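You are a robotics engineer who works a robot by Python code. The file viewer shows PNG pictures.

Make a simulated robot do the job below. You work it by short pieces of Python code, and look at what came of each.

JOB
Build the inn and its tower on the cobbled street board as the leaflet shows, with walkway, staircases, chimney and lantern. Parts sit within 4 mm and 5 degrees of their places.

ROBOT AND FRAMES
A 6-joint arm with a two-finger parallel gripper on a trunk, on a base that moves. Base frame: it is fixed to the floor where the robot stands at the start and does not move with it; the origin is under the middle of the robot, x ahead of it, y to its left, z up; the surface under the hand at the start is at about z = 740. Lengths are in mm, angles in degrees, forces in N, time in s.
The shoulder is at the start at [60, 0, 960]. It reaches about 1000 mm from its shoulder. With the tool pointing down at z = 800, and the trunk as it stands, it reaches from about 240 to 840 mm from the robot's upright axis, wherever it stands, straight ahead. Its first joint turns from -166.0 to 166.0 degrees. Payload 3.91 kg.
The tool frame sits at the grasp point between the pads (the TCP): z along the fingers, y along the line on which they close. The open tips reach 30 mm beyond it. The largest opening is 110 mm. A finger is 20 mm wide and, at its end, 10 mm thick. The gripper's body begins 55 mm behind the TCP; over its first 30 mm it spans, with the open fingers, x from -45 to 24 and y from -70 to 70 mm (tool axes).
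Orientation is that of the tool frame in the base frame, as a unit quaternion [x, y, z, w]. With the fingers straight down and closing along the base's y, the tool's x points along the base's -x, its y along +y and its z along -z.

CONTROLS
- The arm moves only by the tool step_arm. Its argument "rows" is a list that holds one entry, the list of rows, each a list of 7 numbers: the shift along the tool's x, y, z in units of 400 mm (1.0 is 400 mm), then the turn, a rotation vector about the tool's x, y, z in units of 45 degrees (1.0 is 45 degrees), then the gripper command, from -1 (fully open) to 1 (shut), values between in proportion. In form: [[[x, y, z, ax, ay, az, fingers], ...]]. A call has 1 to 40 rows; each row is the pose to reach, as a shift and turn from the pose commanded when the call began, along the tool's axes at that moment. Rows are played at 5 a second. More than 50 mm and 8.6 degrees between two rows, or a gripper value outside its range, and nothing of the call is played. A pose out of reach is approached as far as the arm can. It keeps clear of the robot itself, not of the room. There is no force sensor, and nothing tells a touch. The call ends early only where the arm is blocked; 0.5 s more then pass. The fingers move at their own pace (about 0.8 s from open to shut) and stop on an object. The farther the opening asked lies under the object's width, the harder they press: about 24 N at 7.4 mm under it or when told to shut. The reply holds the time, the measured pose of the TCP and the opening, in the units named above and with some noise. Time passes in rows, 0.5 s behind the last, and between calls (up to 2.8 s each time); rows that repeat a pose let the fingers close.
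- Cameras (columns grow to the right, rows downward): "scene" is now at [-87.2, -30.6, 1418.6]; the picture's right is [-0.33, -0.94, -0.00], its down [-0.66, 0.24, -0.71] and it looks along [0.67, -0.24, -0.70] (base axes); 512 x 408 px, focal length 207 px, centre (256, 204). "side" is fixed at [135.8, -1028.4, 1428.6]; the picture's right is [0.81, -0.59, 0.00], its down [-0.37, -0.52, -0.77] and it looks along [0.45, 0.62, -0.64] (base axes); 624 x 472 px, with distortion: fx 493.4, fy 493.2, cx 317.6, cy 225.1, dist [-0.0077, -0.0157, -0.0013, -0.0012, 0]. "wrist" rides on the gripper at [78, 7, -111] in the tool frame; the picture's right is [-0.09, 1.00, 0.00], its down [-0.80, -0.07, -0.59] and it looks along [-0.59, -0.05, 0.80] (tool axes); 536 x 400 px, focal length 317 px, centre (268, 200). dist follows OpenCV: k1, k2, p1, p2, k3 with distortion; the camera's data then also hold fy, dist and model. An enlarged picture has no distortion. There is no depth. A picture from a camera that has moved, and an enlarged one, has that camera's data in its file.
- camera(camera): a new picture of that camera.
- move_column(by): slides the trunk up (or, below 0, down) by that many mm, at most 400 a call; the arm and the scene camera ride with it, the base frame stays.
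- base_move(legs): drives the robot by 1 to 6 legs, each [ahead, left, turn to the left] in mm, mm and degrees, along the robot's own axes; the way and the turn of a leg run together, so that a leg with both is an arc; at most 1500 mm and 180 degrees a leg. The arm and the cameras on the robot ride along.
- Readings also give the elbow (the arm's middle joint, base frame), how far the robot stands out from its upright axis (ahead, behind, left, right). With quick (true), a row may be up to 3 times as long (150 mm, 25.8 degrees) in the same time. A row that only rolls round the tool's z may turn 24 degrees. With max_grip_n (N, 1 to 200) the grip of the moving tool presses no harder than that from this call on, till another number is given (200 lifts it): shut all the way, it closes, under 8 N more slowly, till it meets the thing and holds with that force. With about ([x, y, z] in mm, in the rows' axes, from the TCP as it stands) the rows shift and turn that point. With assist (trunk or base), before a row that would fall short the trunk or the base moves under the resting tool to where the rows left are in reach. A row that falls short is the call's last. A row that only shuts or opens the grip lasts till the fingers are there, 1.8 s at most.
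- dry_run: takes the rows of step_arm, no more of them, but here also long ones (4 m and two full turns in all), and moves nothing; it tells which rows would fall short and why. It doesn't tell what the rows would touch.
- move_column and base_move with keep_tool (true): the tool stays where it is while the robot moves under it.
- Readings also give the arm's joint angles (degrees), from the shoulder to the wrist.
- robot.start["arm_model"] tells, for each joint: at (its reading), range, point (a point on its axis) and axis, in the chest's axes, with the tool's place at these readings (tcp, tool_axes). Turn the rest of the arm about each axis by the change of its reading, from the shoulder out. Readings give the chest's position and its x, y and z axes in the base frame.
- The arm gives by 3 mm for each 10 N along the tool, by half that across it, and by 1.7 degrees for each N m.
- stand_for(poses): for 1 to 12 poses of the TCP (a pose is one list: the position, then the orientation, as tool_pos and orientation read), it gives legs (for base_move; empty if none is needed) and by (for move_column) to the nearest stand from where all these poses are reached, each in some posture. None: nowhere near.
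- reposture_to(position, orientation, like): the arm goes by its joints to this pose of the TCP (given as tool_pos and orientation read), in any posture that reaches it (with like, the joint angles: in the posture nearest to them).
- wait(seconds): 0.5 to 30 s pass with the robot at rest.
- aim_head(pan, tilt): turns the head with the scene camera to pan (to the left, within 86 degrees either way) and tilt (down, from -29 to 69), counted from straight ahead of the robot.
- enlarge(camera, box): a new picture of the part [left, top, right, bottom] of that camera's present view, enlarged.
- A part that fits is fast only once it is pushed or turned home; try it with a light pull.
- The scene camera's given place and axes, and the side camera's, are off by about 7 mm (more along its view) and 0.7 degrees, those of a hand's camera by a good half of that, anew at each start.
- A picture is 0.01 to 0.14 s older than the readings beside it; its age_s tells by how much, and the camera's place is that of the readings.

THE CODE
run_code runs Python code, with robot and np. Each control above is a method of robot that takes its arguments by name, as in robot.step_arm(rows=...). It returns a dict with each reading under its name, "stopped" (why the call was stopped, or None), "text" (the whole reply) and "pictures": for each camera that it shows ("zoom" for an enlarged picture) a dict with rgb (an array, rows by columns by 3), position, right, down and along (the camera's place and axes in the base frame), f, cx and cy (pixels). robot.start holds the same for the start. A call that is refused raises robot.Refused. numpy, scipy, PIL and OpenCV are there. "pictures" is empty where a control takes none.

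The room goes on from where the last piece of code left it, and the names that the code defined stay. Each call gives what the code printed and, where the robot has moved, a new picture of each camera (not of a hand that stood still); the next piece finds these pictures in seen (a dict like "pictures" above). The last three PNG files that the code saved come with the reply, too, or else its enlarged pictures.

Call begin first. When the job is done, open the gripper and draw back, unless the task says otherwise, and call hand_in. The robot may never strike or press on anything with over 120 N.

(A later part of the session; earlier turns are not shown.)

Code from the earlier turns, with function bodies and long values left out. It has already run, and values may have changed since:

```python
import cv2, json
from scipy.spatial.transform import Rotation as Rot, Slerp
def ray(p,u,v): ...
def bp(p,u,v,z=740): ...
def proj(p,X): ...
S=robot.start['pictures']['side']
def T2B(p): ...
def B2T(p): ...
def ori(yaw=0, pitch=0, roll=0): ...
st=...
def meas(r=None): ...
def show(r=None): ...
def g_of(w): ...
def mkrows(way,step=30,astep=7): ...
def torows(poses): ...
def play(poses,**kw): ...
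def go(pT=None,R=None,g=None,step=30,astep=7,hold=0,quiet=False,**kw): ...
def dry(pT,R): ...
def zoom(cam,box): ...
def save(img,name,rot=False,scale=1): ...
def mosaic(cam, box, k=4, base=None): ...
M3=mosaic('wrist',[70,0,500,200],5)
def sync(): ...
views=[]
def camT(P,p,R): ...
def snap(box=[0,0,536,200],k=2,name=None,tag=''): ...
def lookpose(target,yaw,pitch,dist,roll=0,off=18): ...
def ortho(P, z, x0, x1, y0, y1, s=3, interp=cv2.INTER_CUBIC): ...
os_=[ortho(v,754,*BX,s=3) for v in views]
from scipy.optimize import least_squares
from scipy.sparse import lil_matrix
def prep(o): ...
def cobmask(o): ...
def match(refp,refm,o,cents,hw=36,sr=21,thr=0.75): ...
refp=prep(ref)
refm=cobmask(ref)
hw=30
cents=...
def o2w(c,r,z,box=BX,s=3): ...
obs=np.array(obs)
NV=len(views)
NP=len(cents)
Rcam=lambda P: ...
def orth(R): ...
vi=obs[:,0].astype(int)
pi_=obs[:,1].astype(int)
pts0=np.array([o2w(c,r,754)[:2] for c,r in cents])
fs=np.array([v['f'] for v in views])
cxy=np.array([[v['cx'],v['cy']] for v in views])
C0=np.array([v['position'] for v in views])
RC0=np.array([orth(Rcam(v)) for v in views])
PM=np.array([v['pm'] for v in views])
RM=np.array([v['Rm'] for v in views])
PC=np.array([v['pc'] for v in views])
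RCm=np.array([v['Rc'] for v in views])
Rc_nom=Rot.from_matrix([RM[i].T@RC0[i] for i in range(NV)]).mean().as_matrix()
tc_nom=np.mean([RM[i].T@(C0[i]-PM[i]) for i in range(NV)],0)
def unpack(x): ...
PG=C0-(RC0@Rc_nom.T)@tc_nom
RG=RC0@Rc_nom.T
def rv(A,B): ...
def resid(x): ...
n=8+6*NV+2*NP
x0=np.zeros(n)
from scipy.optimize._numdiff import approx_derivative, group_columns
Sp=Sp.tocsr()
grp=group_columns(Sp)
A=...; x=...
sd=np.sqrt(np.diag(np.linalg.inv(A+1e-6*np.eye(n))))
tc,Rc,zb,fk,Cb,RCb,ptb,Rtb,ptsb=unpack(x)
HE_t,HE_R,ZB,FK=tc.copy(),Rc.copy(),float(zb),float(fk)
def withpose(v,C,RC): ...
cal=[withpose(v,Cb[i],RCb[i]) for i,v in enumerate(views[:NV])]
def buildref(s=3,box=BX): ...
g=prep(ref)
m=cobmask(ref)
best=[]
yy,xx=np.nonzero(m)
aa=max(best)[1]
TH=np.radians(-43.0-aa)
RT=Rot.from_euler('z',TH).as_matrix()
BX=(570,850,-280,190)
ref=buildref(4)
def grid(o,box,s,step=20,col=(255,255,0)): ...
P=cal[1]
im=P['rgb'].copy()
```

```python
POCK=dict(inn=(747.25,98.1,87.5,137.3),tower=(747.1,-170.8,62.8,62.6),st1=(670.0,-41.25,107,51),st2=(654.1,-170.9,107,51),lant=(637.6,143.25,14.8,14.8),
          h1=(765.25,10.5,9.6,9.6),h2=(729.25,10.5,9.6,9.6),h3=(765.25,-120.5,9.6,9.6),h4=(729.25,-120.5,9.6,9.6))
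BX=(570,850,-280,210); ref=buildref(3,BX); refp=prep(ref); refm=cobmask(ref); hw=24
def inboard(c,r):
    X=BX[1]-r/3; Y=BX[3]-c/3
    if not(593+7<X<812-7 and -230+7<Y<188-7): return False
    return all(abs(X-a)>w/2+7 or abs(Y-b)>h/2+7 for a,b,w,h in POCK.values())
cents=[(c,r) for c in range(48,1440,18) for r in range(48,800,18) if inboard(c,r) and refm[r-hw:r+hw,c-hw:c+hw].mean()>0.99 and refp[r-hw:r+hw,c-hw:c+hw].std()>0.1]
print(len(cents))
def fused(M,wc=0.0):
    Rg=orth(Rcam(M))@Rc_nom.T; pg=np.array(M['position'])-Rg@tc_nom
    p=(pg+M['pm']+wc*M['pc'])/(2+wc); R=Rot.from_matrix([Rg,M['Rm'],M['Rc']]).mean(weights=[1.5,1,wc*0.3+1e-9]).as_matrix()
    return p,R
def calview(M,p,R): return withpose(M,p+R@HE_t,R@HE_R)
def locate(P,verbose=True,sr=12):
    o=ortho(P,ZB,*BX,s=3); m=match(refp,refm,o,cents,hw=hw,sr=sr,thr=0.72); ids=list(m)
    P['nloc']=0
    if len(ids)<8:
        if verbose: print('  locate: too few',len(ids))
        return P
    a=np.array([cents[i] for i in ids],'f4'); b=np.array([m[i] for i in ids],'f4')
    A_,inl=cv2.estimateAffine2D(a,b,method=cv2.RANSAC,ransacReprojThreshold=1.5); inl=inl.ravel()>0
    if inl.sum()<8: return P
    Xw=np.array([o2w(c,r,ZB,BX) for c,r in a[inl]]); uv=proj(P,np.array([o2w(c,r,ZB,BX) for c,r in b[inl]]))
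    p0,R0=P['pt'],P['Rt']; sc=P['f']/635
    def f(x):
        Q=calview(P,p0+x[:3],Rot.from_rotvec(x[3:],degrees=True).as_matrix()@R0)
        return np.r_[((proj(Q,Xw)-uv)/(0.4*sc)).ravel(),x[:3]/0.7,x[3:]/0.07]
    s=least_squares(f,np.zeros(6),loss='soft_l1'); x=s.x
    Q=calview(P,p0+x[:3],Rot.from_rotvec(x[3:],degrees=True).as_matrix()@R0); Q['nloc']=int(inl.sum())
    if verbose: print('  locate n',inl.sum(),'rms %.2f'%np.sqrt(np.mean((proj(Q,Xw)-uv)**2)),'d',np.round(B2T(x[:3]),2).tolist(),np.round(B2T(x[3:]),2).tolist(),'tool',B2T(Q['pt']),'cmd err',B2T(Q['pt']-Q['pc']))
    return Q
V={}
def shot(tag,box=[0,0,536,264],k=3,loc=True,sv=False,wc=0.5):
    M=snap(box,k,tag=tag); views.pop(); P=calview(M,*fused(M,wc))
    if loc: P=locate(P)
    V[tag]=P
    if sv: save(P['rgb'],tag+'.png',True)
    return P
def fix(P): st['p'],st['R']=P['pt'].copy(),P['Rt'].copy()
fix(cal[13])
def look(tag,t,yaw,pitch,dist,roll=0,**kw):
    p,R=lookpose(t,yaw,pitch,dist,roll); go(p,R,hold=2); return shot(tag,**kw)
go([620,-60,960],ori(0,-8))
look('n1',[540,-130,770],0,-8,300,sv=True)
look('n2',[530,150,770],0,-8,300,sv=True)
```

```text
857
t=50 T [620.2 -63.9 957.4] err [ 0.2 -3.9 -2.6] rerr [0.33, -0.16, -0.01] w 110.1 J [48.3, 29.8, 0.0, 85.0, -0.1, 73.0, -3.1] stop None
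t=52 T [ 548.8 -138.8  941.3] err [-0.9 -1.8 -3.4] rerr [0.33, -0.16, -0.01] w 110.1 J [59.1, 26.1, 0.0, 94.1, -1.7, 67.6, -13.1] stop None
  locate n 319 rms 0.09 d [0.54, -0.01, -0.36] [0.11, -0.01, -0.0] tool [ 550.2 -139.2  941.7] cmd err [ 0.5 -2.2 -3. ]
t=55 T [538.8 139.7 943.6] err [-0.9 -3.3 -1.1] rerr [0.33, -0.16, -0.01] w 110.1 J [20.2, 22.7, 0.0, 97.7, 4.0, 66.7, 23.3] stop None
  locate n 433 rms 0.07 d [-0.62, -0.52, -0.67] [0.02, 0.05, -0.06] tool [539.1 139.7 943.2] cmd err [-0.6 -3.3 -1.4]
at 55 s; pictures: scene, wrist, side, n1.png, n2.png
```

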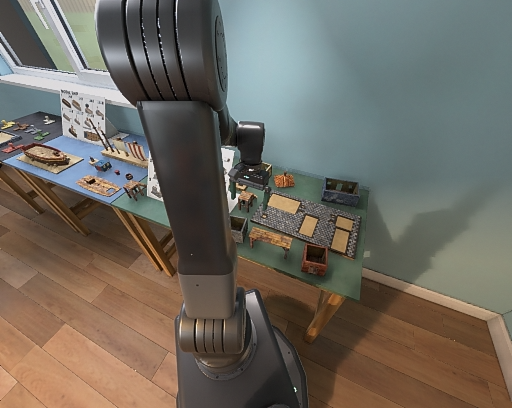

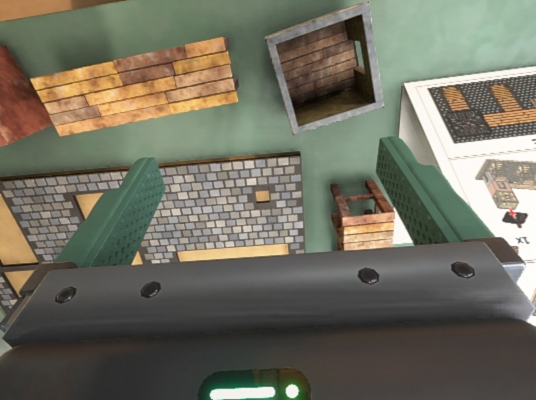

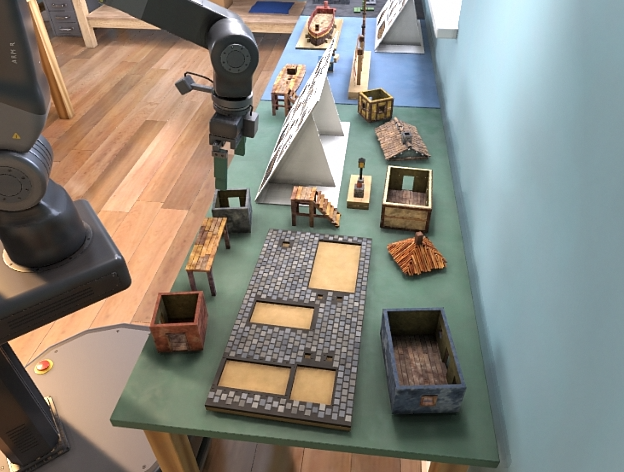

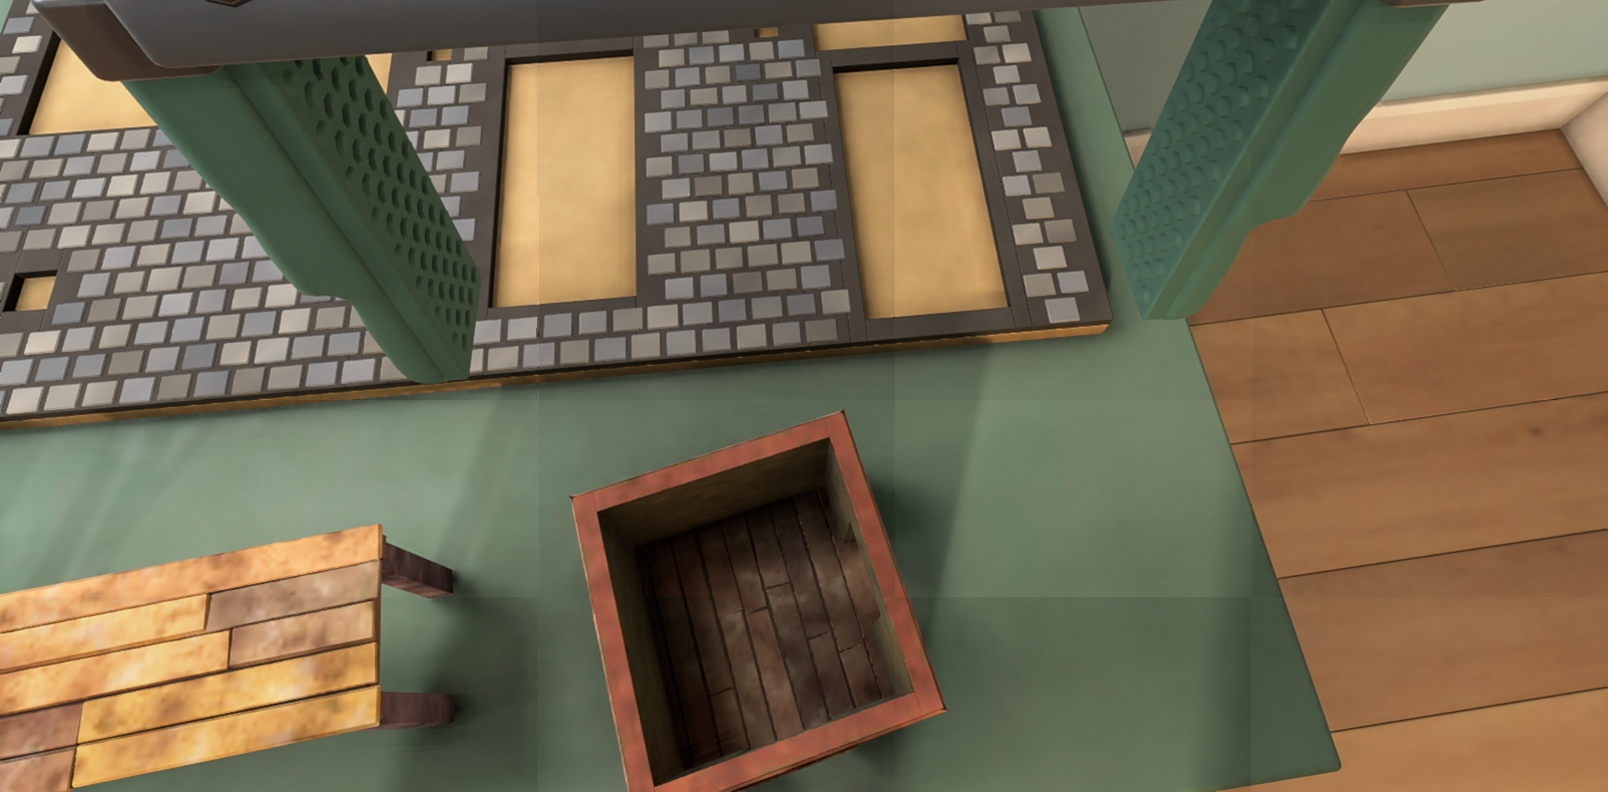

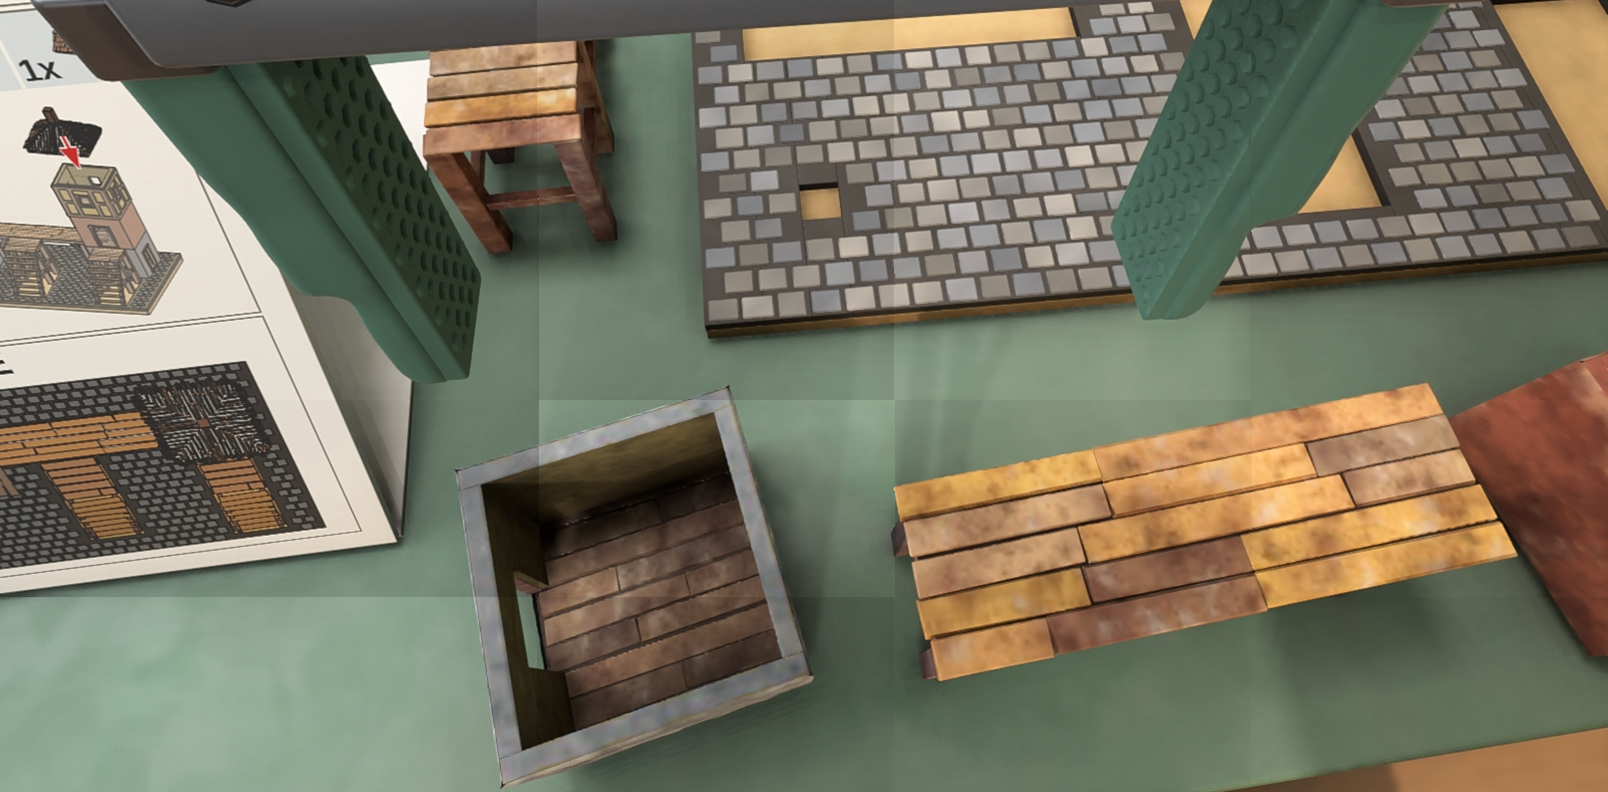

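```python
fix(V['n2'])
look('n3',[540,20,770],0,-8,380)
look('n4',[520,-10,770],-70,-10,330)
look('n5',[520,-10,770],70,-10,330)
look('b1',[860,-125,780],0,8,330,sv=True)
look('b2',[860,-125,780],60,5,320)
look('b3',[860,-125,780],-60,5,320)
look('b4',[860,130,780],0,10,330,sv=True)
look('b5',[780,290,780],75,15,360,sv=True)
```

```text
t=57 T [ 534.2   14.1 1023.8] err [-1.6  1.1  0.3] rerr [0.08, 0.12, -0.14] w 110.1 J [37.3, 14.2, 0.0, 94.2, 1.2, 79.6, 7.8] stop None
  locate n 620 rms 0.08 d [-0.18, 0.88, -0.1] [0.05, -0.04, 0.03] tool [ 534.2   14.9 1023.1] cmd err [-1.6  1.9 -0.4]
t=59 T [516.5 -21.4 973.4] err [-0.9  1.9 -0.5] rerr [-0.28, 0.09, 0.12] w 110.1 J [47.8, 14.6, 0.0, 101.3, 9.6, 68.2, 63.5] stop None
  locate n 513 rms 0.09 d [0.26, 0.17, 0.35] [-0.02, -0.1, -0.03] tool [516.9 -22.1 974.2] cmd err [-0.5  1.2  0.2]
t=64 T [529.9   0.5 974.7] err [-0.6  1.9  0.8] rerr [-0.04, 0.12, 0.08] w 110.1 J [34.0, 15.5, 0.0, 103.8, -9.3, 66.2, -54.6] stop None
  locate n 710 rms 0.08 d [-0.04, 0.06, 0.68] [0.11, -0.04, -0.05] tool [529.5  -0.1 974.5] cmd err [-1.1  1.4  0.5]
t=67 T [ 807.7 -128.6  978.6] err [-0.3  3.4  1.1] rerr [0.12, -0.03, 0.02] w 110.1 J [53.7, 45.8, 0.0, 54.2, 1.4, 71.9, -8.7] stop None
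  locate n 87 rms 0.20 d [0.51, 0.52, 0.21] [0.0, -0.02, 0.07] tool [ 808.3 -128.9  978.1] cmd err [0.3 3.1 0.6]
t=70 T [ 847.8 -158.1  971.5] err [0.5 3.  0.7] rerr [-0.09, 0.12, 0.12] w 110.1 J [56.7, 56.0, 0.0, 35.4, 4.7, 86.9, -71.6] stop None
  locate n 451 rms 0.13 d [-1.28, 0.09, 0.36] [0.04, -0.01, -0.0] tool [ 846.4 -158.9  972.1] cmd err [-0.8  2.2  1.3]
t=74 T [835.  -93.1 973.1] err [-0.1  2.8  2.3] rerr [-0.12, 0.31, 0.22] w 110.1 J [48.6, 51.0, 0.0, 46.5, -4.4, 79.9, 57.3] stop None
  locate n 136 rms 0.15 d [-1.14, 0.88, -0.17] [-0.03, -0.04, -0.06] tool [833.7 -92.8 972.1] cmd err [-1.4  3.1  1.4]
t=76 T [799.8 125.  976. ] err [-1.3  2.   0.4] rerr [0.19, 0.01, -0.06] w 110.1 J [29.5, 42.5, 0.0, 61.3, -2.9, 66.5, 16.8] stop None
  locate n 134 rms 0.24 d [-0.93, 0.49, -0.27] [-0.06, 0.03, -0.01] tool [799.5 124.9 975.8] cmd err [-1.6  1.9  0.2]
t=79 T [762.8 201.8 996.3] err [-0.2  2.5  1.4] rerr [-0.09, 0.11, 0.1] w 110.1 J [26.8, 40.1, 0.0, 59.8, 13.1, 72.0, -60.0] stop None
  locate: too few 0
at 79 s; pictures: scene, wrist, side, b1.png, b4.png, b5.png
```

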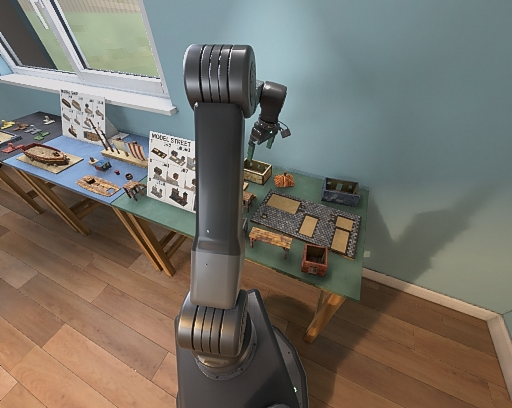

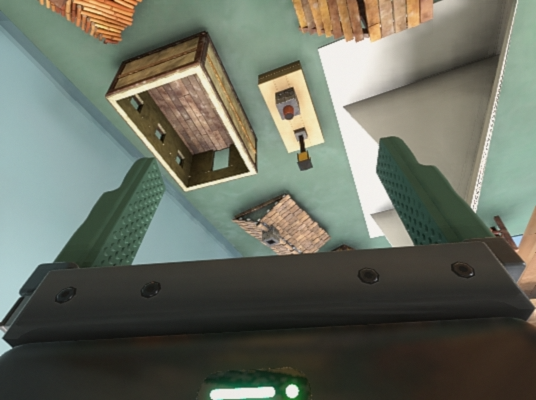

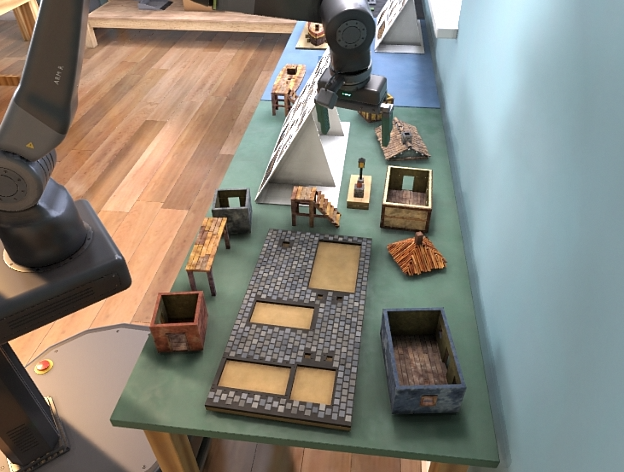

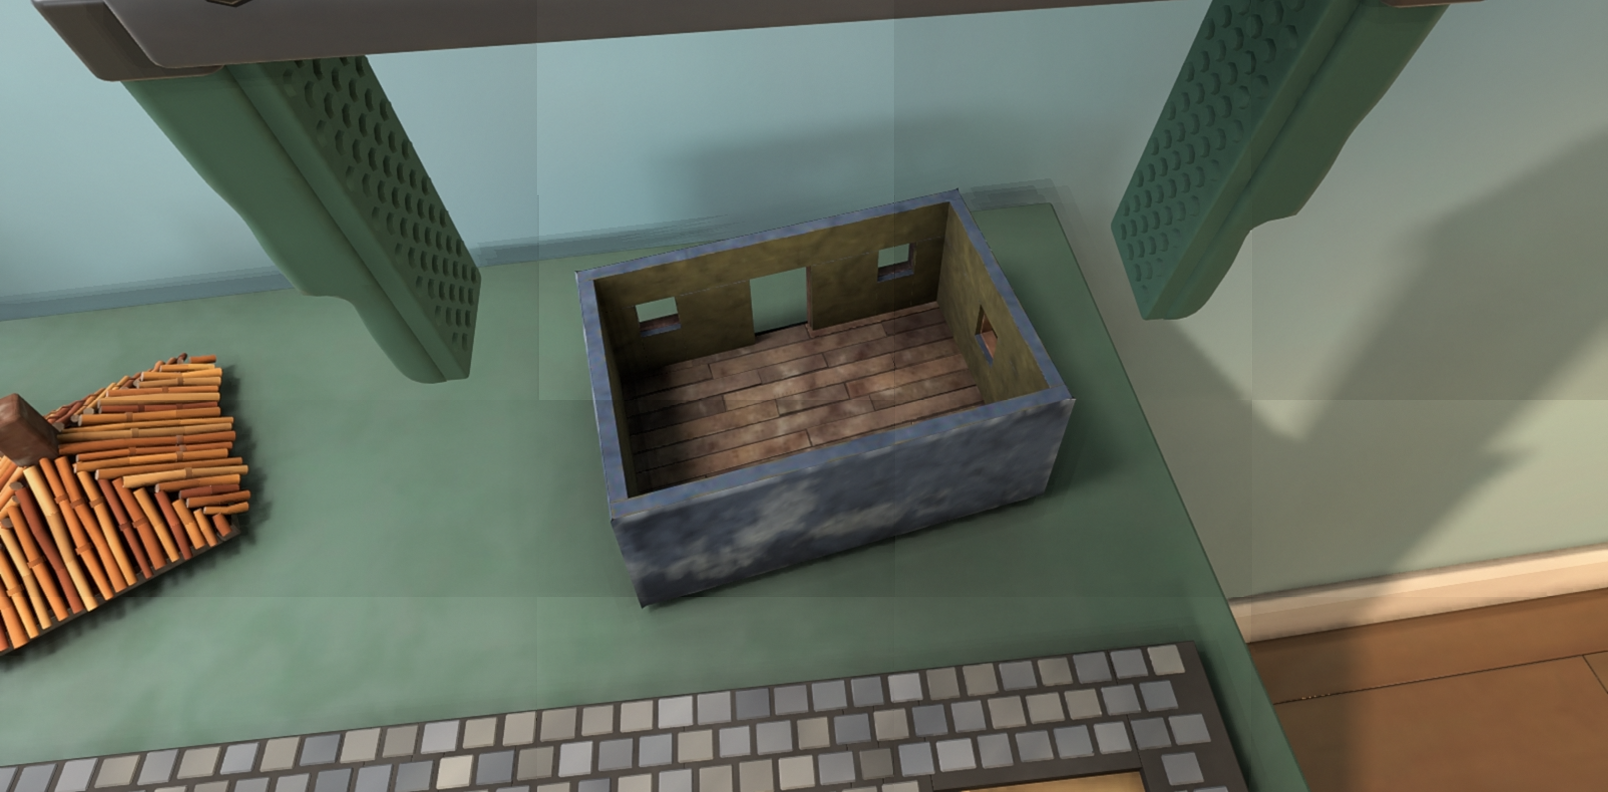

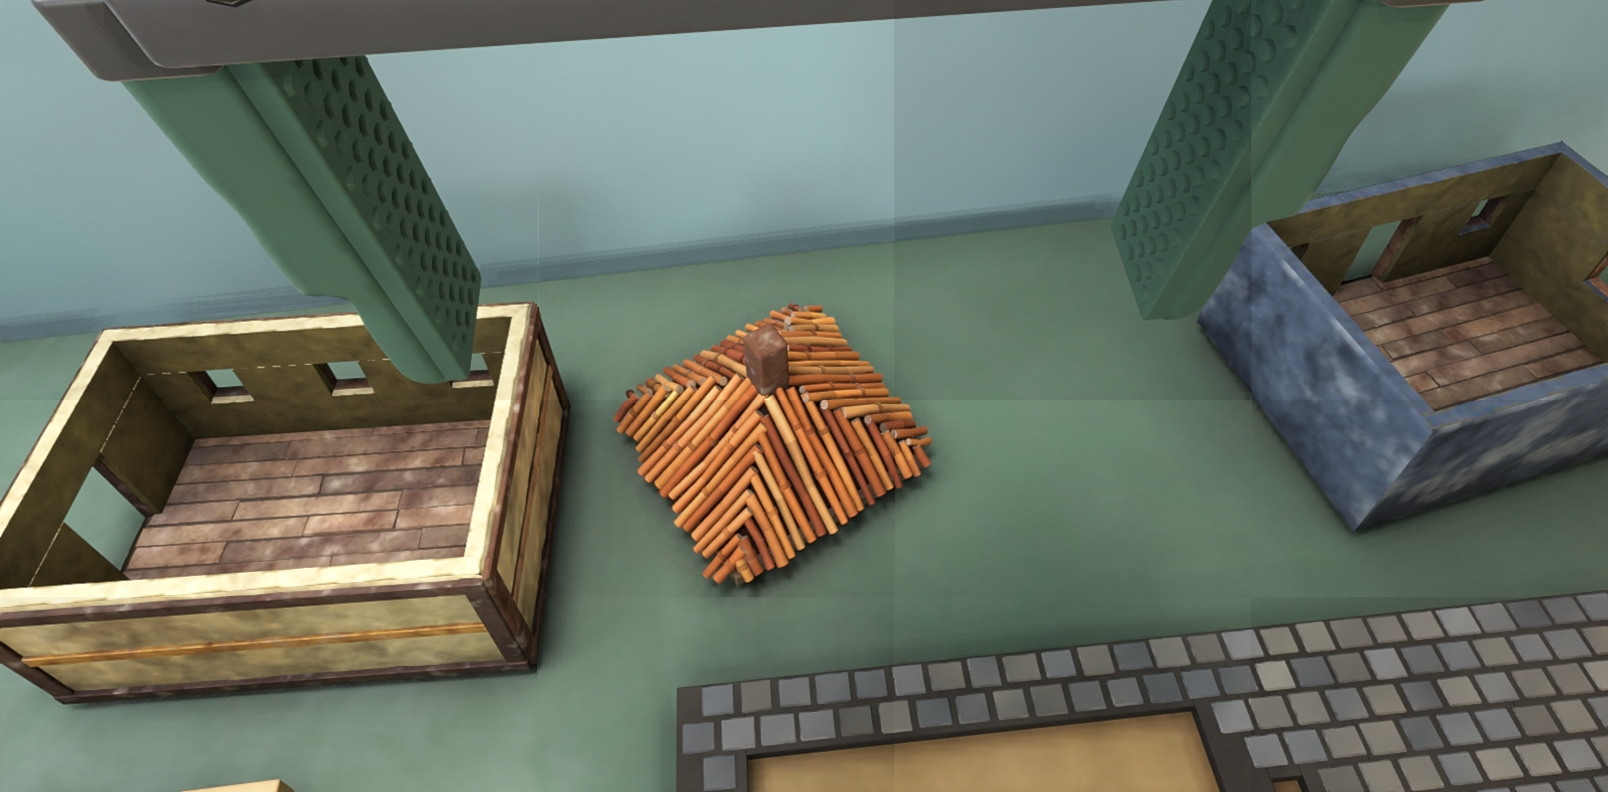

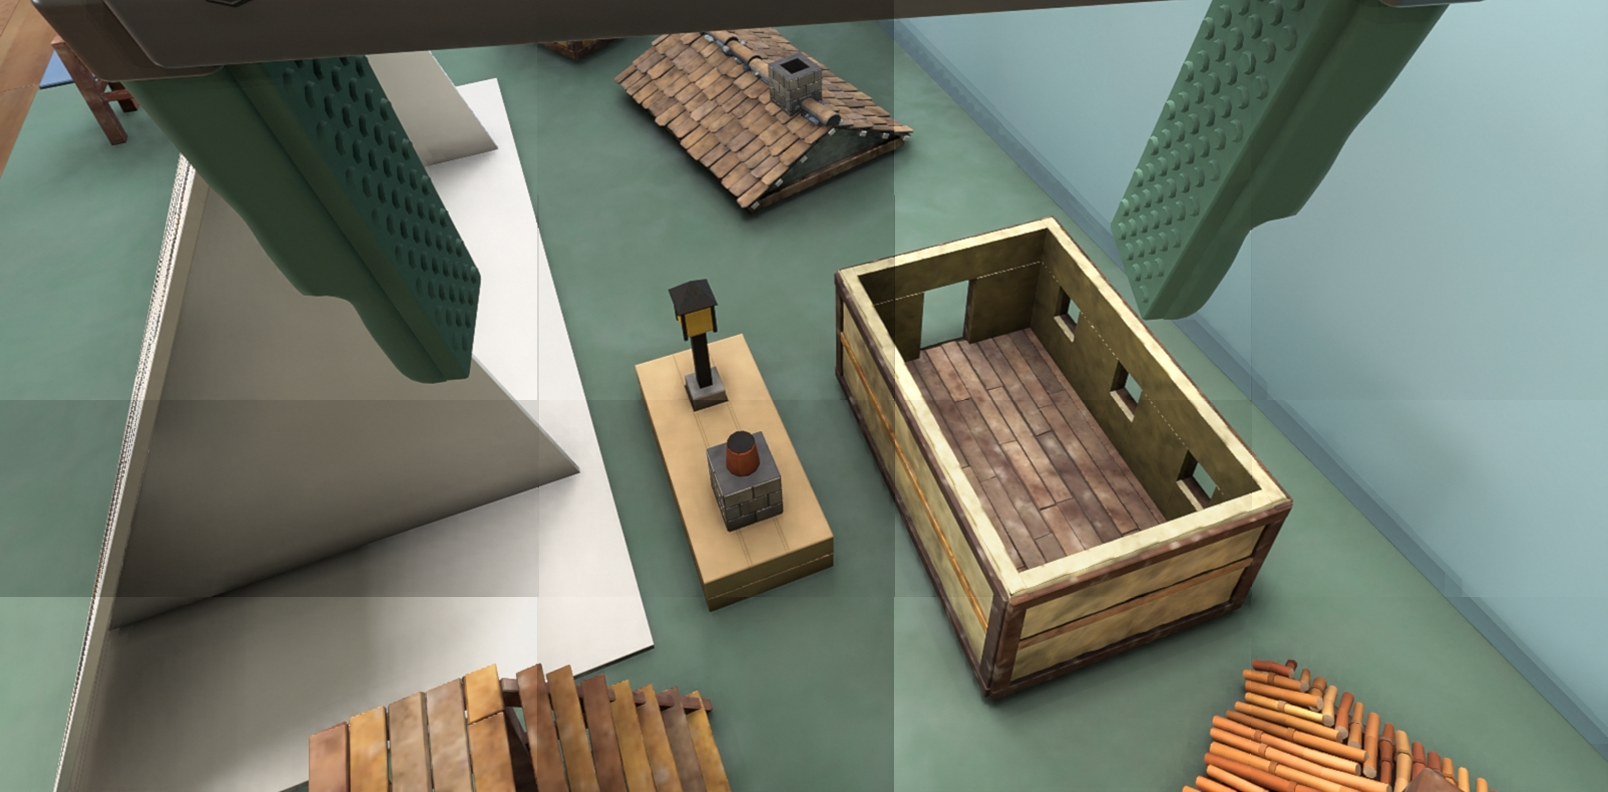

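```python
go([770,130,1000],ori(60,5))
def up(P,x,y):  # pixel of the upright (turned) picture -> picture coords
    H,W=P['rgb'].shape[:2]; return W-x,H-y
def tri(*a):
    A=np.zeros((3,3)); b=np.zeros(3); L=[]
    for P,x,y in a:
        if isinstance(P,str): P=V[P]
        d=ray(P,*(up(P,x,y) if P.get('rot',True) else (x,y))); o=np.array(P['position']); Mx=np.eye(3)-np.outer(d,d); A+=Mx; b+=Mx@o; L.append((Mx,o))
    X=np.linalg.solve(A,b); return B2T(X), round(max(np.linalg.norm(Mx@(X-o)) for Mx,o in L),2)
def bpu(P,x,y,z):
    if isinstance(P,str): P=V[P]
    return B2T(bp(P,*up(P,x,y),z))
L1=mosaic if False else None
print('leaflet bottom right',bpu('n2',402,541,741),'base back',bpu('b5',654,646,742),bpu('b5',497,79,742))
S['rot']=False
print('top right',tri((M3,1818,257),(S,326,71)))
print('blue', tri(('b1',613,517),('b4',1435,432)),tri(('b1',958,190),('b4',1563,143)))
def rectpts(c,yaw,a,b,z):
    R2=Rot.from_euler('z',yaw,degrees=True).as_matrix()
    return np.array([np.r_[c,z]+R2@[sx*a/2,sy*b/2,0] for sx,sy in ((1,1),(-1,1),(-1,-1),(1,-1))])
def ov(tags,z,box,s=4,name='ov.png',polys=()):
    ims=[]
    for t in tags:
        o=grid(ortho(V[t] if isinstance(t,str) else t,z,*box,s=s),box,s)
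        for pl in polys:
            q=np.c_[(box[3]-pl[:,1])*s-.5,(box[1]-pl[:,0])*s-.5]; cv2.polylines(o,[(q*16).astype('i4')],True,(0,255,255),1,cv2.LINE_AA,4)
        ims.append(o)
    save(np.hstack(ims),name)
for n_,t,pp in (('grey','n2',[(456,470),(728,387),(814,679),(501,787)]),('red','n1',[(570,496),(843,410),(946,712)]),('blue','b1',[(576,271),(958,190),(1076,399),(613,517)]),('walk','n2',[(895,487),(1426,383),(1517,554),(938,680)])):
    print(n_,[bpu(t,x,y,812) for x,y in pp])
```

```text
t=80 T [769.8 132.4 998.5] err [-0.2  2.4 -1.5] rerr [-0.06, -0.03, -0.12] w 110.1 J [30.2, 40.7, 0.0, 59.1, 3.5, 76.6, -45.5] stop None
leaflet bottom right [532.9 269.4 741. ] base back [725.4 275.8 742. ] [713.2 693.3 742. ]
top right (array([ 683.9,  285.7, 1028.9]), np.float64(21.6))
blue (array([844.4, -72.3, 809.7]), np.float64(0.7)) (array([ 967.3, -200.6,  809.2]), np.float64(0.12))
grey [array([536.3, 230.4, 812. ]), array([551.9, 158.9, 812. ]), array([479.5, 142.6, 812. ]), array([464.6, 214.8, 812. ])]
red [array([537.7, -78.3, 812. ]), array([ 553.3, -150.1,  812. ]), array([ 481. , -165.8,  812. ])]
blue [array([939.5, -54.8, 812. ]), array([ 964.7, -199.8,  812. ]), array([ 868.9, -218. ,  812. ]), array([844.1, -72.6, 812. ])]
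walk [array([521.5, 117.5, 812. ]), array([535.4, -30.5, 812. ]), array([490.8, -35.5, 812. ]), array([476.6, 113.5, 812. ])]
at 80 s; pictures: scene, wrist, side
```

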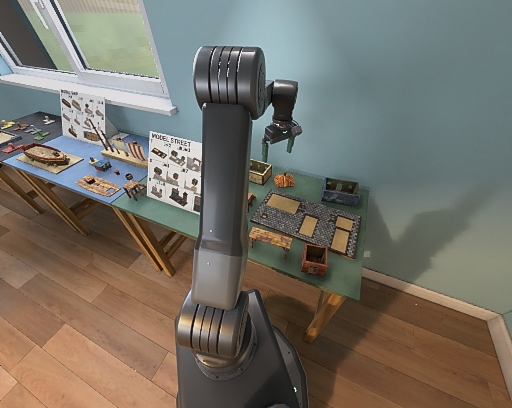

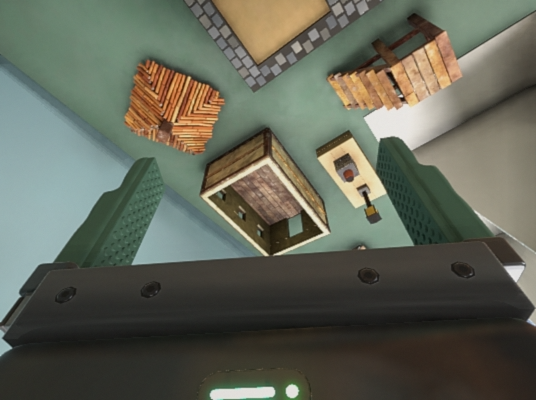

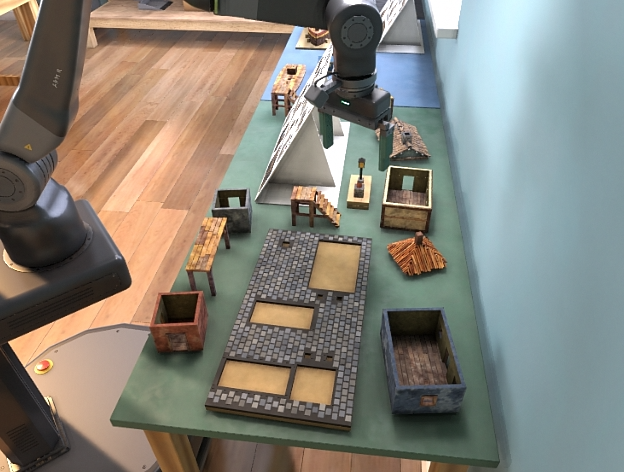

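```python
from scipy.ndimage import map_coordinates
def edgefit(model,x0,tags,srs=(8,4,2.5),prior=None,nper=24,verbose=True):
    x=np.array(x0,float); Ps=[V[t] if isinstance(t,str) else t for t in tags]
    for P in Ps:
        if 'blur' not in P: P['blur']=cv2.GaussianBlur(np.log(P['rgb'].astype('f4')+15),(0,0),0.9)
    ts=np.linspace(0.08,0.92,nper)
    def pts(x):
        sg=np.array(model(x)); return (sg[:,0,None]+(sg[:,1]-sg[:,0])[:,None]*ts[None,:,None]).reshape(-1,3)@RT.T, np.repeat(sg[:,1]-sg[:,0],nper,0)@RT.T
    for sr in srs:
        X,D=pts(x); ob=[]
        for P in Ps:
            uv=proj(P,X); tn=proj(P,X+D*0.01)-uv; tn/=np.linalg.norm(tn,axis=1)[:,None]; nn=np.c_[-tn[:,1],tn[:,0]]
            o=np.arange(-sr-1,sr+1.01,0.25); H,W=P['rgb'].shape[:2]
            prof=0
            for k in (-2,0,2):
                q=uv[:,None]+k*tn[:,None]+nn[:,None]*o[None,:,None]-0.5
                prof=prof+np.stack([map_coordinates(P['blur'][...,c],[q[...,1],q[...,0]],order=1,mode='nearest') for c in range(3)],-1)/3
            gr=np.linalg.norm(prof[:,8:]-prof[:,:-8],axis=2); oo=o[4:-4]; j=gr.argmax(1)
            ok=(uv[:,0]>5)&(uv[:,0]<W-5)&(uv[:,1]>5)&(uv[:,1]<H-5)&(j>0)&(j<len(oo)-1)&(gr.max(1)>0.12)
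            ob.append((ok,uv+nn*oo[j][:,None],nn))
        def f(xx):
            X,_=pts(xx); r=[((proj(P,X)-t)*n_).sum(1)[ok] for P,(ok,t,n_) in zip(Ps,ob)]
            if prior is not None: r.append((xx-np.array(x0))/np.array(prior))
            return np.concatenate(r)
        s=least_squares(f,x,loss='cauchy',f_scale=max(0.6,sr/4)); x=s.x
    if verbose: print('  fit',np.round(x,2).tolist(),'n',len(s.fun),'med %.2f'%np.median(np.abs(s.fun)))
    return x
def rim(x,inner=True):
    cx,cy,yaw,a,b,z,w=x; out=[]
    for d in ((0,2*w) if inner else (0,)):
        q=rectpts([cx,cy],yaw,a-d,b-d,z); out+=[(q[i],q[(i+1)%4]) for i in range(4)]
    return out
def drawfit(tags,segs,name='fit.png',pad=40,scale=2,stack='h'):
    ims=[]
    for t in tags:
        P=V[t] if isinstance(t,str) else t; uv=proj(P,np.array(segs).reshape(-1,3)@RT.T); H,W=P['rgb'].shape[:2]
        l,t_=np.maximum(uv.min(0)-pad,0).astype(int); r,b=np.minimum(uv.max(0)+pad,[W,H]).astype(int)
        if r-l<10 or b-t_<10: continue
        im=cv2.resize(P['rgb'][t_:b,l:r],None,fx=scale,fy=scale,interpolation=cv2.INTER_CUBIC); q=((uv-[l,t_])*scale-.5).reshape(-1,2,2)
        for a_,b_ in q: cv2.line(im,tuple((a_*16).astype(int)),tuple((b_*16).astype(int)),(0,255,255),1,cv2.LINE_AA,4)
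        ims.append(im[::-1,::-1] if P.get('rot',True) else im)
    h=max(i.shape[0] for i in ims); save(np.hstack([np.pad(i,((0,h-i.shape[0]),(0,4),(0,0))) for i in ims]),name)
G={}
G['grey']=edgefit(rim,[509,186.7,12.5,73.5,73.5,809,6],['n2','n3','n4','n5'])
G['red']=edgefit(rim,[510,-122,12.3,73.5,73.5,809,6],['n1','n3','n4','n5'])
G['blue']=edgefit(rim,[905.5,-136.5,9.8,97.5,147.5,809,6],['b1','b2','b3','b4'])
G['walk']=edgefit(lambda x:rim(np.r_[x,0],False),[506,41.5,5.5,45,149,812],['n1','n2','n3','n4','n5'])
drawfit(['n2','n3','n4','n5'],rim(G['grey']),'fit1.png',scale=1.3)
drawfit(['b1','b2','b3'],rim(G['blue']),'fit2.png',scale=1.2)
drawfit(['n2','n3','n4','n5'],rim(np.r_[G['walk'],0],False),'fit3.png',scale=1)
```

```text
fit [508.69, 187.17, 12.43, 73.11, 73.14, 809.26, 5.15] n 411 med 0.22
  fit [509.73, -121.97, 12.31, 74.04, 73.77, 809.53, 5.57] n 600 med 0.37
  fit [906.19, -136.26, 10.27, 98.18, 148.23, 809.36, 5.24] n 589 med 0.29
  fit [505.95, 41.22, 5.41, 45.32, 149.34, 812.2] n 362 med 0.44
at 80 s; pictures: fit1.png
```

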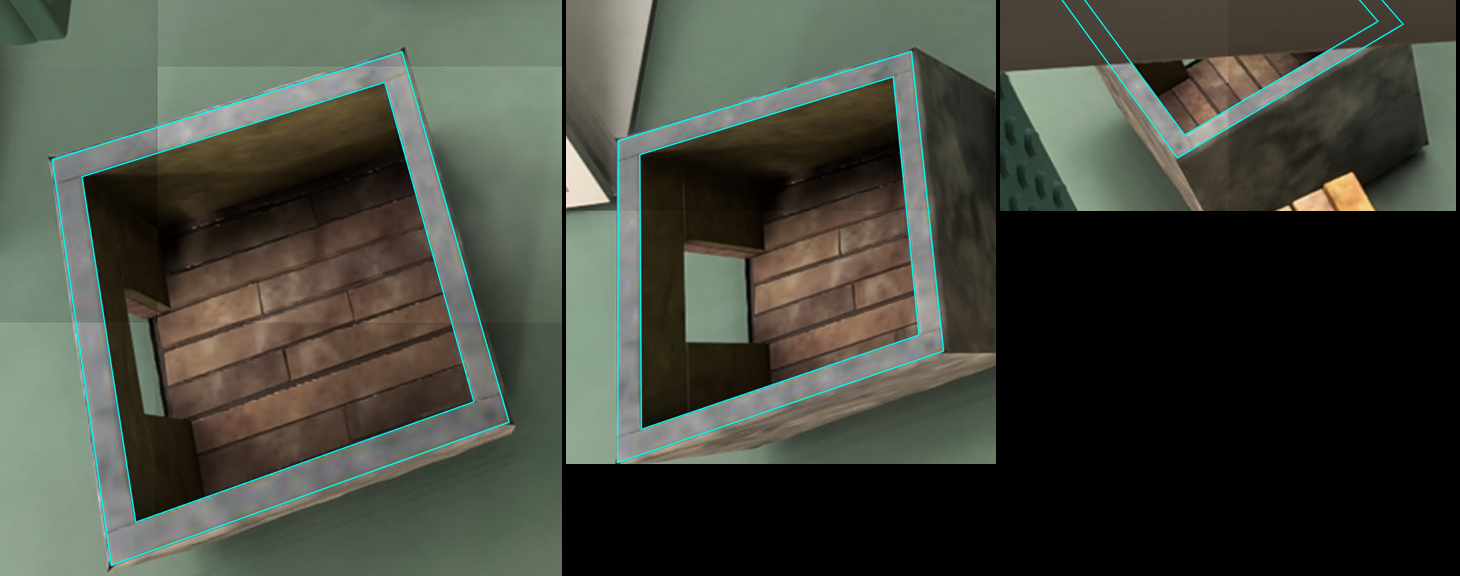

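```python
def Rz(a): return Rot.from_euler('z',a,degrees=True).as_matrix()
def gripmask(P):
    H,W=P['rgb'].shape[:2]; m=np.ones((H,W),'u1'); w=P['w']/2
    for sy in (-1,1):
        for (y0,y1,z0,z1) in ((w-0.7,w+10.5,-55,30.7),(w-0.7,w+16,-55,10)):
            c=np.array([[x,sy*y,z] for x in (-10.7,10.7) for y in (y0,y1) for z in (z0,z1)])
            cv2.fillConvexPoly(m,cv2.convexHull(proj(P,P['pt']+c@P['Rt'].T).astype('i4')),0)
    k=P['f']/317.2/FK; l=268-P['cx']/k; t=200-P['cy']/k
    cv2.fillConvexPoly(m,((np.array([[0,268],[536,234],[536,400],[0,400]])-[l,t])*k).astype('i4'),0)
    return m
def edgefit(model,x0,tags,srs=(8,4,2.5),prior=None,nper=24,verbose=True,thr=0.12):
    x=np.array(x0,float); Ps=[V[t] if isinstance(t,str) else t for t in tags]
    for P in Ps:
        if 'blur' not in P: P['blur']=cv2.GaussianBlur(np.log(P['rgb'].astype('f4')+15),(0,0),0.9)
        if 'mask' not in P: P['mask']=cv2.erode(gripmask(P),np.ones((7,7))) if 'pt' in P else np.ones(P['rgb'].shape[:2],'u1')
    ts=np.linspace(0.08,0.92,nper)
    def pts(x):
        sg=np.array(model(x)); return (sg[:,0,None]+(sg[:,1]-sg[:,0])[:,None]*ts[None,:,None]).reshape(-1,3)@RT.T, np.repeat(sg[:,1]-sg[:,0],nper,0)@RT.T
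    for sr in srs:
        X,D=pts(x); ob=[]
        for P in Ps:
            uv=proj(P,X); tn=proj(P,X+D*0.01)-uv; tn/=np.linalg.norm(tn,axis=1)[:,None]; nn=np.c_[-tn[:,1],tn[:,0]]
            o=np.arange(-sr-1,sr+1.01,0.25); H,W=P['rgb'].shape[:2]
            prof=0
            for k in (-2,0,2):
                q=uv[:,None]+k*tn[:,None]+nn[:,None]*o[None,:,None]-0.5
                prof=prof+np.stack([map_coordinates(P['blur'][...,c],[q[...,1],q[...,0]],order=1,mode='nearest') for c in range(3)],-1)/3
            gr=np.linalg.norm(prof[:,8:]-prof[:,:-8],axis=2); oo=o[4:-4]; j=gr.argmax(1)
            ok=(uv[:,0]>5)&(uv[:,0]<W-5)&(uv[:,1]>5)&(uv[:,1]<H-5)&(j>0)&(j<len(oo)-1)&(gr.max(1)>thr)
            ok&=P['mask'][np.clip(uv[:,1],0,H-1).astype(int),np.clip(uv[:,0],0,W-1).astype(int)]>0
            ob.append((ok,uv+nn*oo[j][:,None],nn))
        def f(xx):
            X,_=pts(xx); r=[((proj(P,X)-t)*n_).sum(1)[ok] for P,(ok,t,n_) in zip(Ps,ob)]
            return np.concatenate(r)
        fs_=max(0.6,sr/4)
        def g(xx):
            r=f(xx); r=np.sign(r)*fs_*np.sqrt(np.log1p((r/fs_)**2))
            return np.r_[r,(xx-np.array(x0))/np.array(prior)] if prior is not None else r
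        s=least_squares(g,x,diff_step=None,x_scale=1.0); x=s.x
    r=f(x)
    if verbose: print('  fit',np.round(x,2).tolist(),'n',len(r),'med %.2f'%np.median(np.abs(r)))
    return x
def posed(segs,c,R): return np.array(segs)@R.T+c
def fitpose(segs,c0,R0,tags,prior=(2,2,0.5,0.3,0.3,2),**kw):
    mk=lambda x:(c0+x[:3],Rot.from_rotvec(x[3:],degrees=True).as_matrix()@R0)
    x=edgefit(lambda x:posed(segs,*mk(x)),np.zeros(6),tags,prior=prior,**kw); c,R=mk(x)
    print('  part at',np.round(c,2).tolist(),'yaw,pitch,roll',np.round(Rot.from_matrix(R).as_euler('ZYX',degrees=True),2).tolist())
    return c,R
def boxsegs(a,b,w,outer=True):
    s=rim([0,0,0,a,b,0,w]); return np.array(s if outer else s[4:])
MOD=dict(grey=boxsegs(73.1,73.1,5.15),red=boxsegs(73.1,73.1,5.15),blue=boxsegs(98.1,148.1,5.2))
def toolT(P=None):
    p,R=(P['pt'],P['Rt']) if P is not None else (st['p'],st['R'])
    return B2T(p),RT.T@R
def grip(w,n=None,rows=2):
    kw={} if n is None else dict(max_grip_n=n)
    r=play([(st['p'],st['R'],g_of(w))]*rows,**kw); show(r); return r
go([640,60,1000],ori(80,0))
go([508.7,187.2,880],ori(102.43,0),hold=2)
P=shot('g1'); fix(P)
c,R=fitpose(MOD['grey'],np.array([508.69,187.17,809.3]),Rz(192.43),['g1'])
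drawfit(['g1'],posed(MOD['grey'],c,R),pad=200,scale=1)
```

```text
t=82 T [ 639.4   62.7 1001.1] err [-0.6  2.7  1.1] rerr [-0.15, -0.05, -0.28] w 110.1 J [32.8, 25.1, 0.0, 83.8, -0.2, 70.9, -67.2] stop None
t=84 T [508.3 190.2 881.3] err [-0.4  3.   1.3] rerr [0.01, -0.36, -0.18] w 110.1 J [9.0, 25.1, 0.0, 108.4, -0.2, 46.3, -65.9] stop None
  locate n 18 rms 0.26 d [-0.35, 0.11, 0.08] [0.0, -0.0, 0.03] tool [508.2 189.  881.5] cmd err [-0.5  1.8  1.5]
  fit [-0.05, -0.21, 0.56, -0.18, 0.14, -0.0] n 182 med 0.25
  part at [508.64, 186.96, 809.86] yaw,pitch,roll [-167.57, -0.18, 0.14]
at 84 s; pictures: scene, wrist, side, fit.png
```

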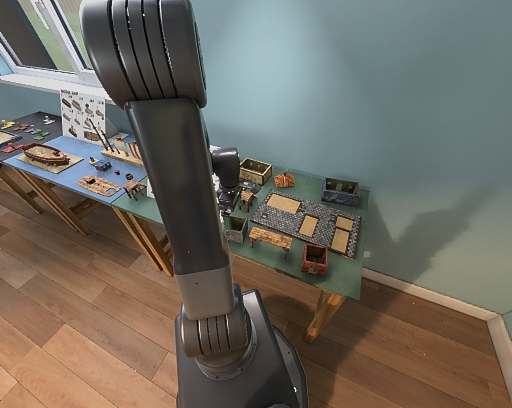

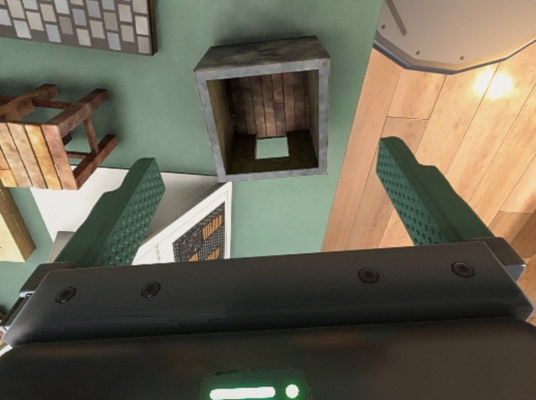

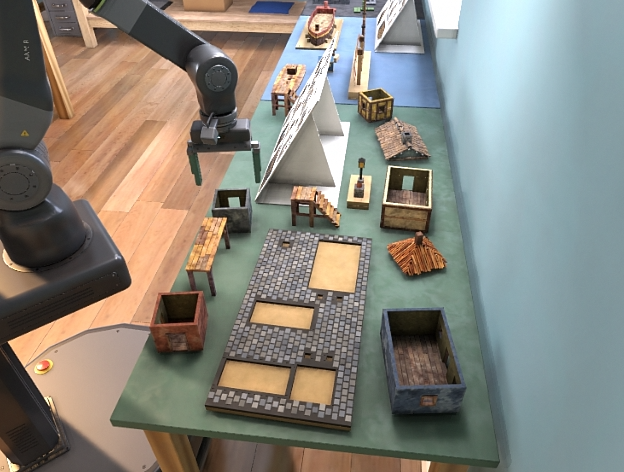

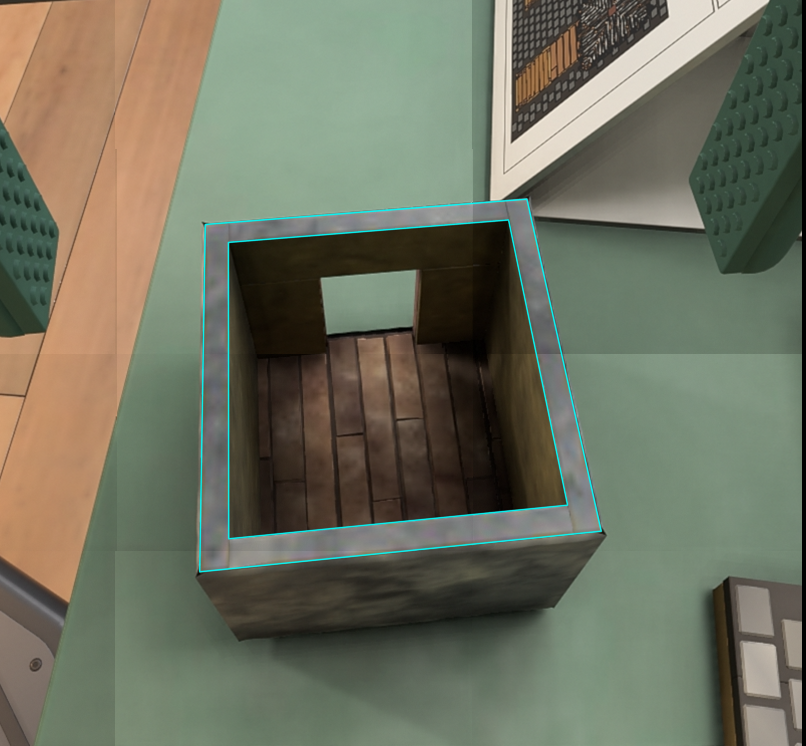

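```python
go([508.65,187.0,811],ori(102.43,0),step=15,hold=1)
P=shot('g2'); c,R=fitpose(MOD['grey'],np.array([508.65,187.0,809.4]),Rz(192.43),['g2'])
print('tool',toolT(P)[0])
grip(0,15,rows=7)
P=shot('g3'); c,R=fitpose(MOD['grey'],c,R,['g3'])
def inhand(P,c,R):
    p,Rt=toolT(P); h=(Rt.T@(c-p),Rt.T@R); print('  in hand',np.round(h[0],2).tolist(),'rot',np.round(Rot.from_matrix(h[1]).as_euler('ZYX',degrees=True),2).tolist()); return h
def held(P,h):
    p,Rt=toolT(P); return p+Rt@h[0],Rt@h[1]
H=inhand(P,c,R)
go([508.65,187.0,900],step=15,hold=1)
P=shot('g4'); c,R=fitpose(MOD['grey'],*held(P,H),['g4']); H=inhand(P,c,R)
drawfit(['g3','g4'],posed(MOD['grey'],c,R),pad=100,scale=1)
```

```text
t=86 T [508.9 187.8 811.2] err [0.3 0.8 0.2] rerr [-0.27, 0.32, -0.18] w 110.1 J [9.5, 34.7, 0.0, 110.9, -0.1, 34.7, -66.4] stop None
  locate n 14 rms 0.32 d [-0.13, -0.2, 0.28] [-0.01, 0.0, 0.03] tool [508.9 186.7 810.8] cmd err [ 0.2 -0.3 -0.2]
  fit [-0.0, -0.08, 0.25, 0.01, 0.17, 0.09] n 133 med 0.58
  part at [508.65, 186.92, 809.65] yaw,pitch,roll [-167.48, -0.16, -0.05]
tool [508.9 186.7 810.8]
t=89 T [509.1 187.7 811.7] err [0.5 0.7 0.7] rerr [-0.19, 0.17, 0.49] w 74.5 J [9.5, 34.6, 0.0, 110.9, -0.1, 34.7, -67.0] stop None
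  locate n 13 rms 0.34 d [-0.21, -0.26, -0.23] [-0.0, 0.02, 0.05] tool [509.1 186.6 811.3] cmd err [ 0.5 -0.4  0.3]
  fit [0.28, 0.13, 0.01, -0.1, -0.08, -0.12] n 87 med 0.35
  part at [508.93, 187.05, 809.67] yaw,pitch,roll [-167.6, -0.11, 0.07]
  in hand [-0.49, 0.07, 1.63] rot [90.43, -0.15, 179.85]
t=91 T [508.6 187.4 898.6] err [-0.1  0.4 -1.4] rerr [-0.19, 0.17, 0.49] w 74.5 J [9.5, 23.1, 0.0, 107.0, -0.1, 50.1, -67.1] stop None
  locate n 24 rms 0.36 d [0.84, -0.19, 0.02] [-0.0, -0.01, 0.04] tool [509.4 186.5 898.8] cmd err [ 0.7 -0.5 -1.2]
  fit [0.03, 0.04, -0.04, -0.01, -0.04, -0.03] n 90 med 0.46
  part at [509.22, 186.95, 897.09] yaw,pitch,roll [-167.64, -0.05, 0.11]
  in hand [-0.53, 0.03, 1.67] rot [90.46, -0.18, 179.87]
at 91 s; pictures: scene, wrist, side, fit.png
```

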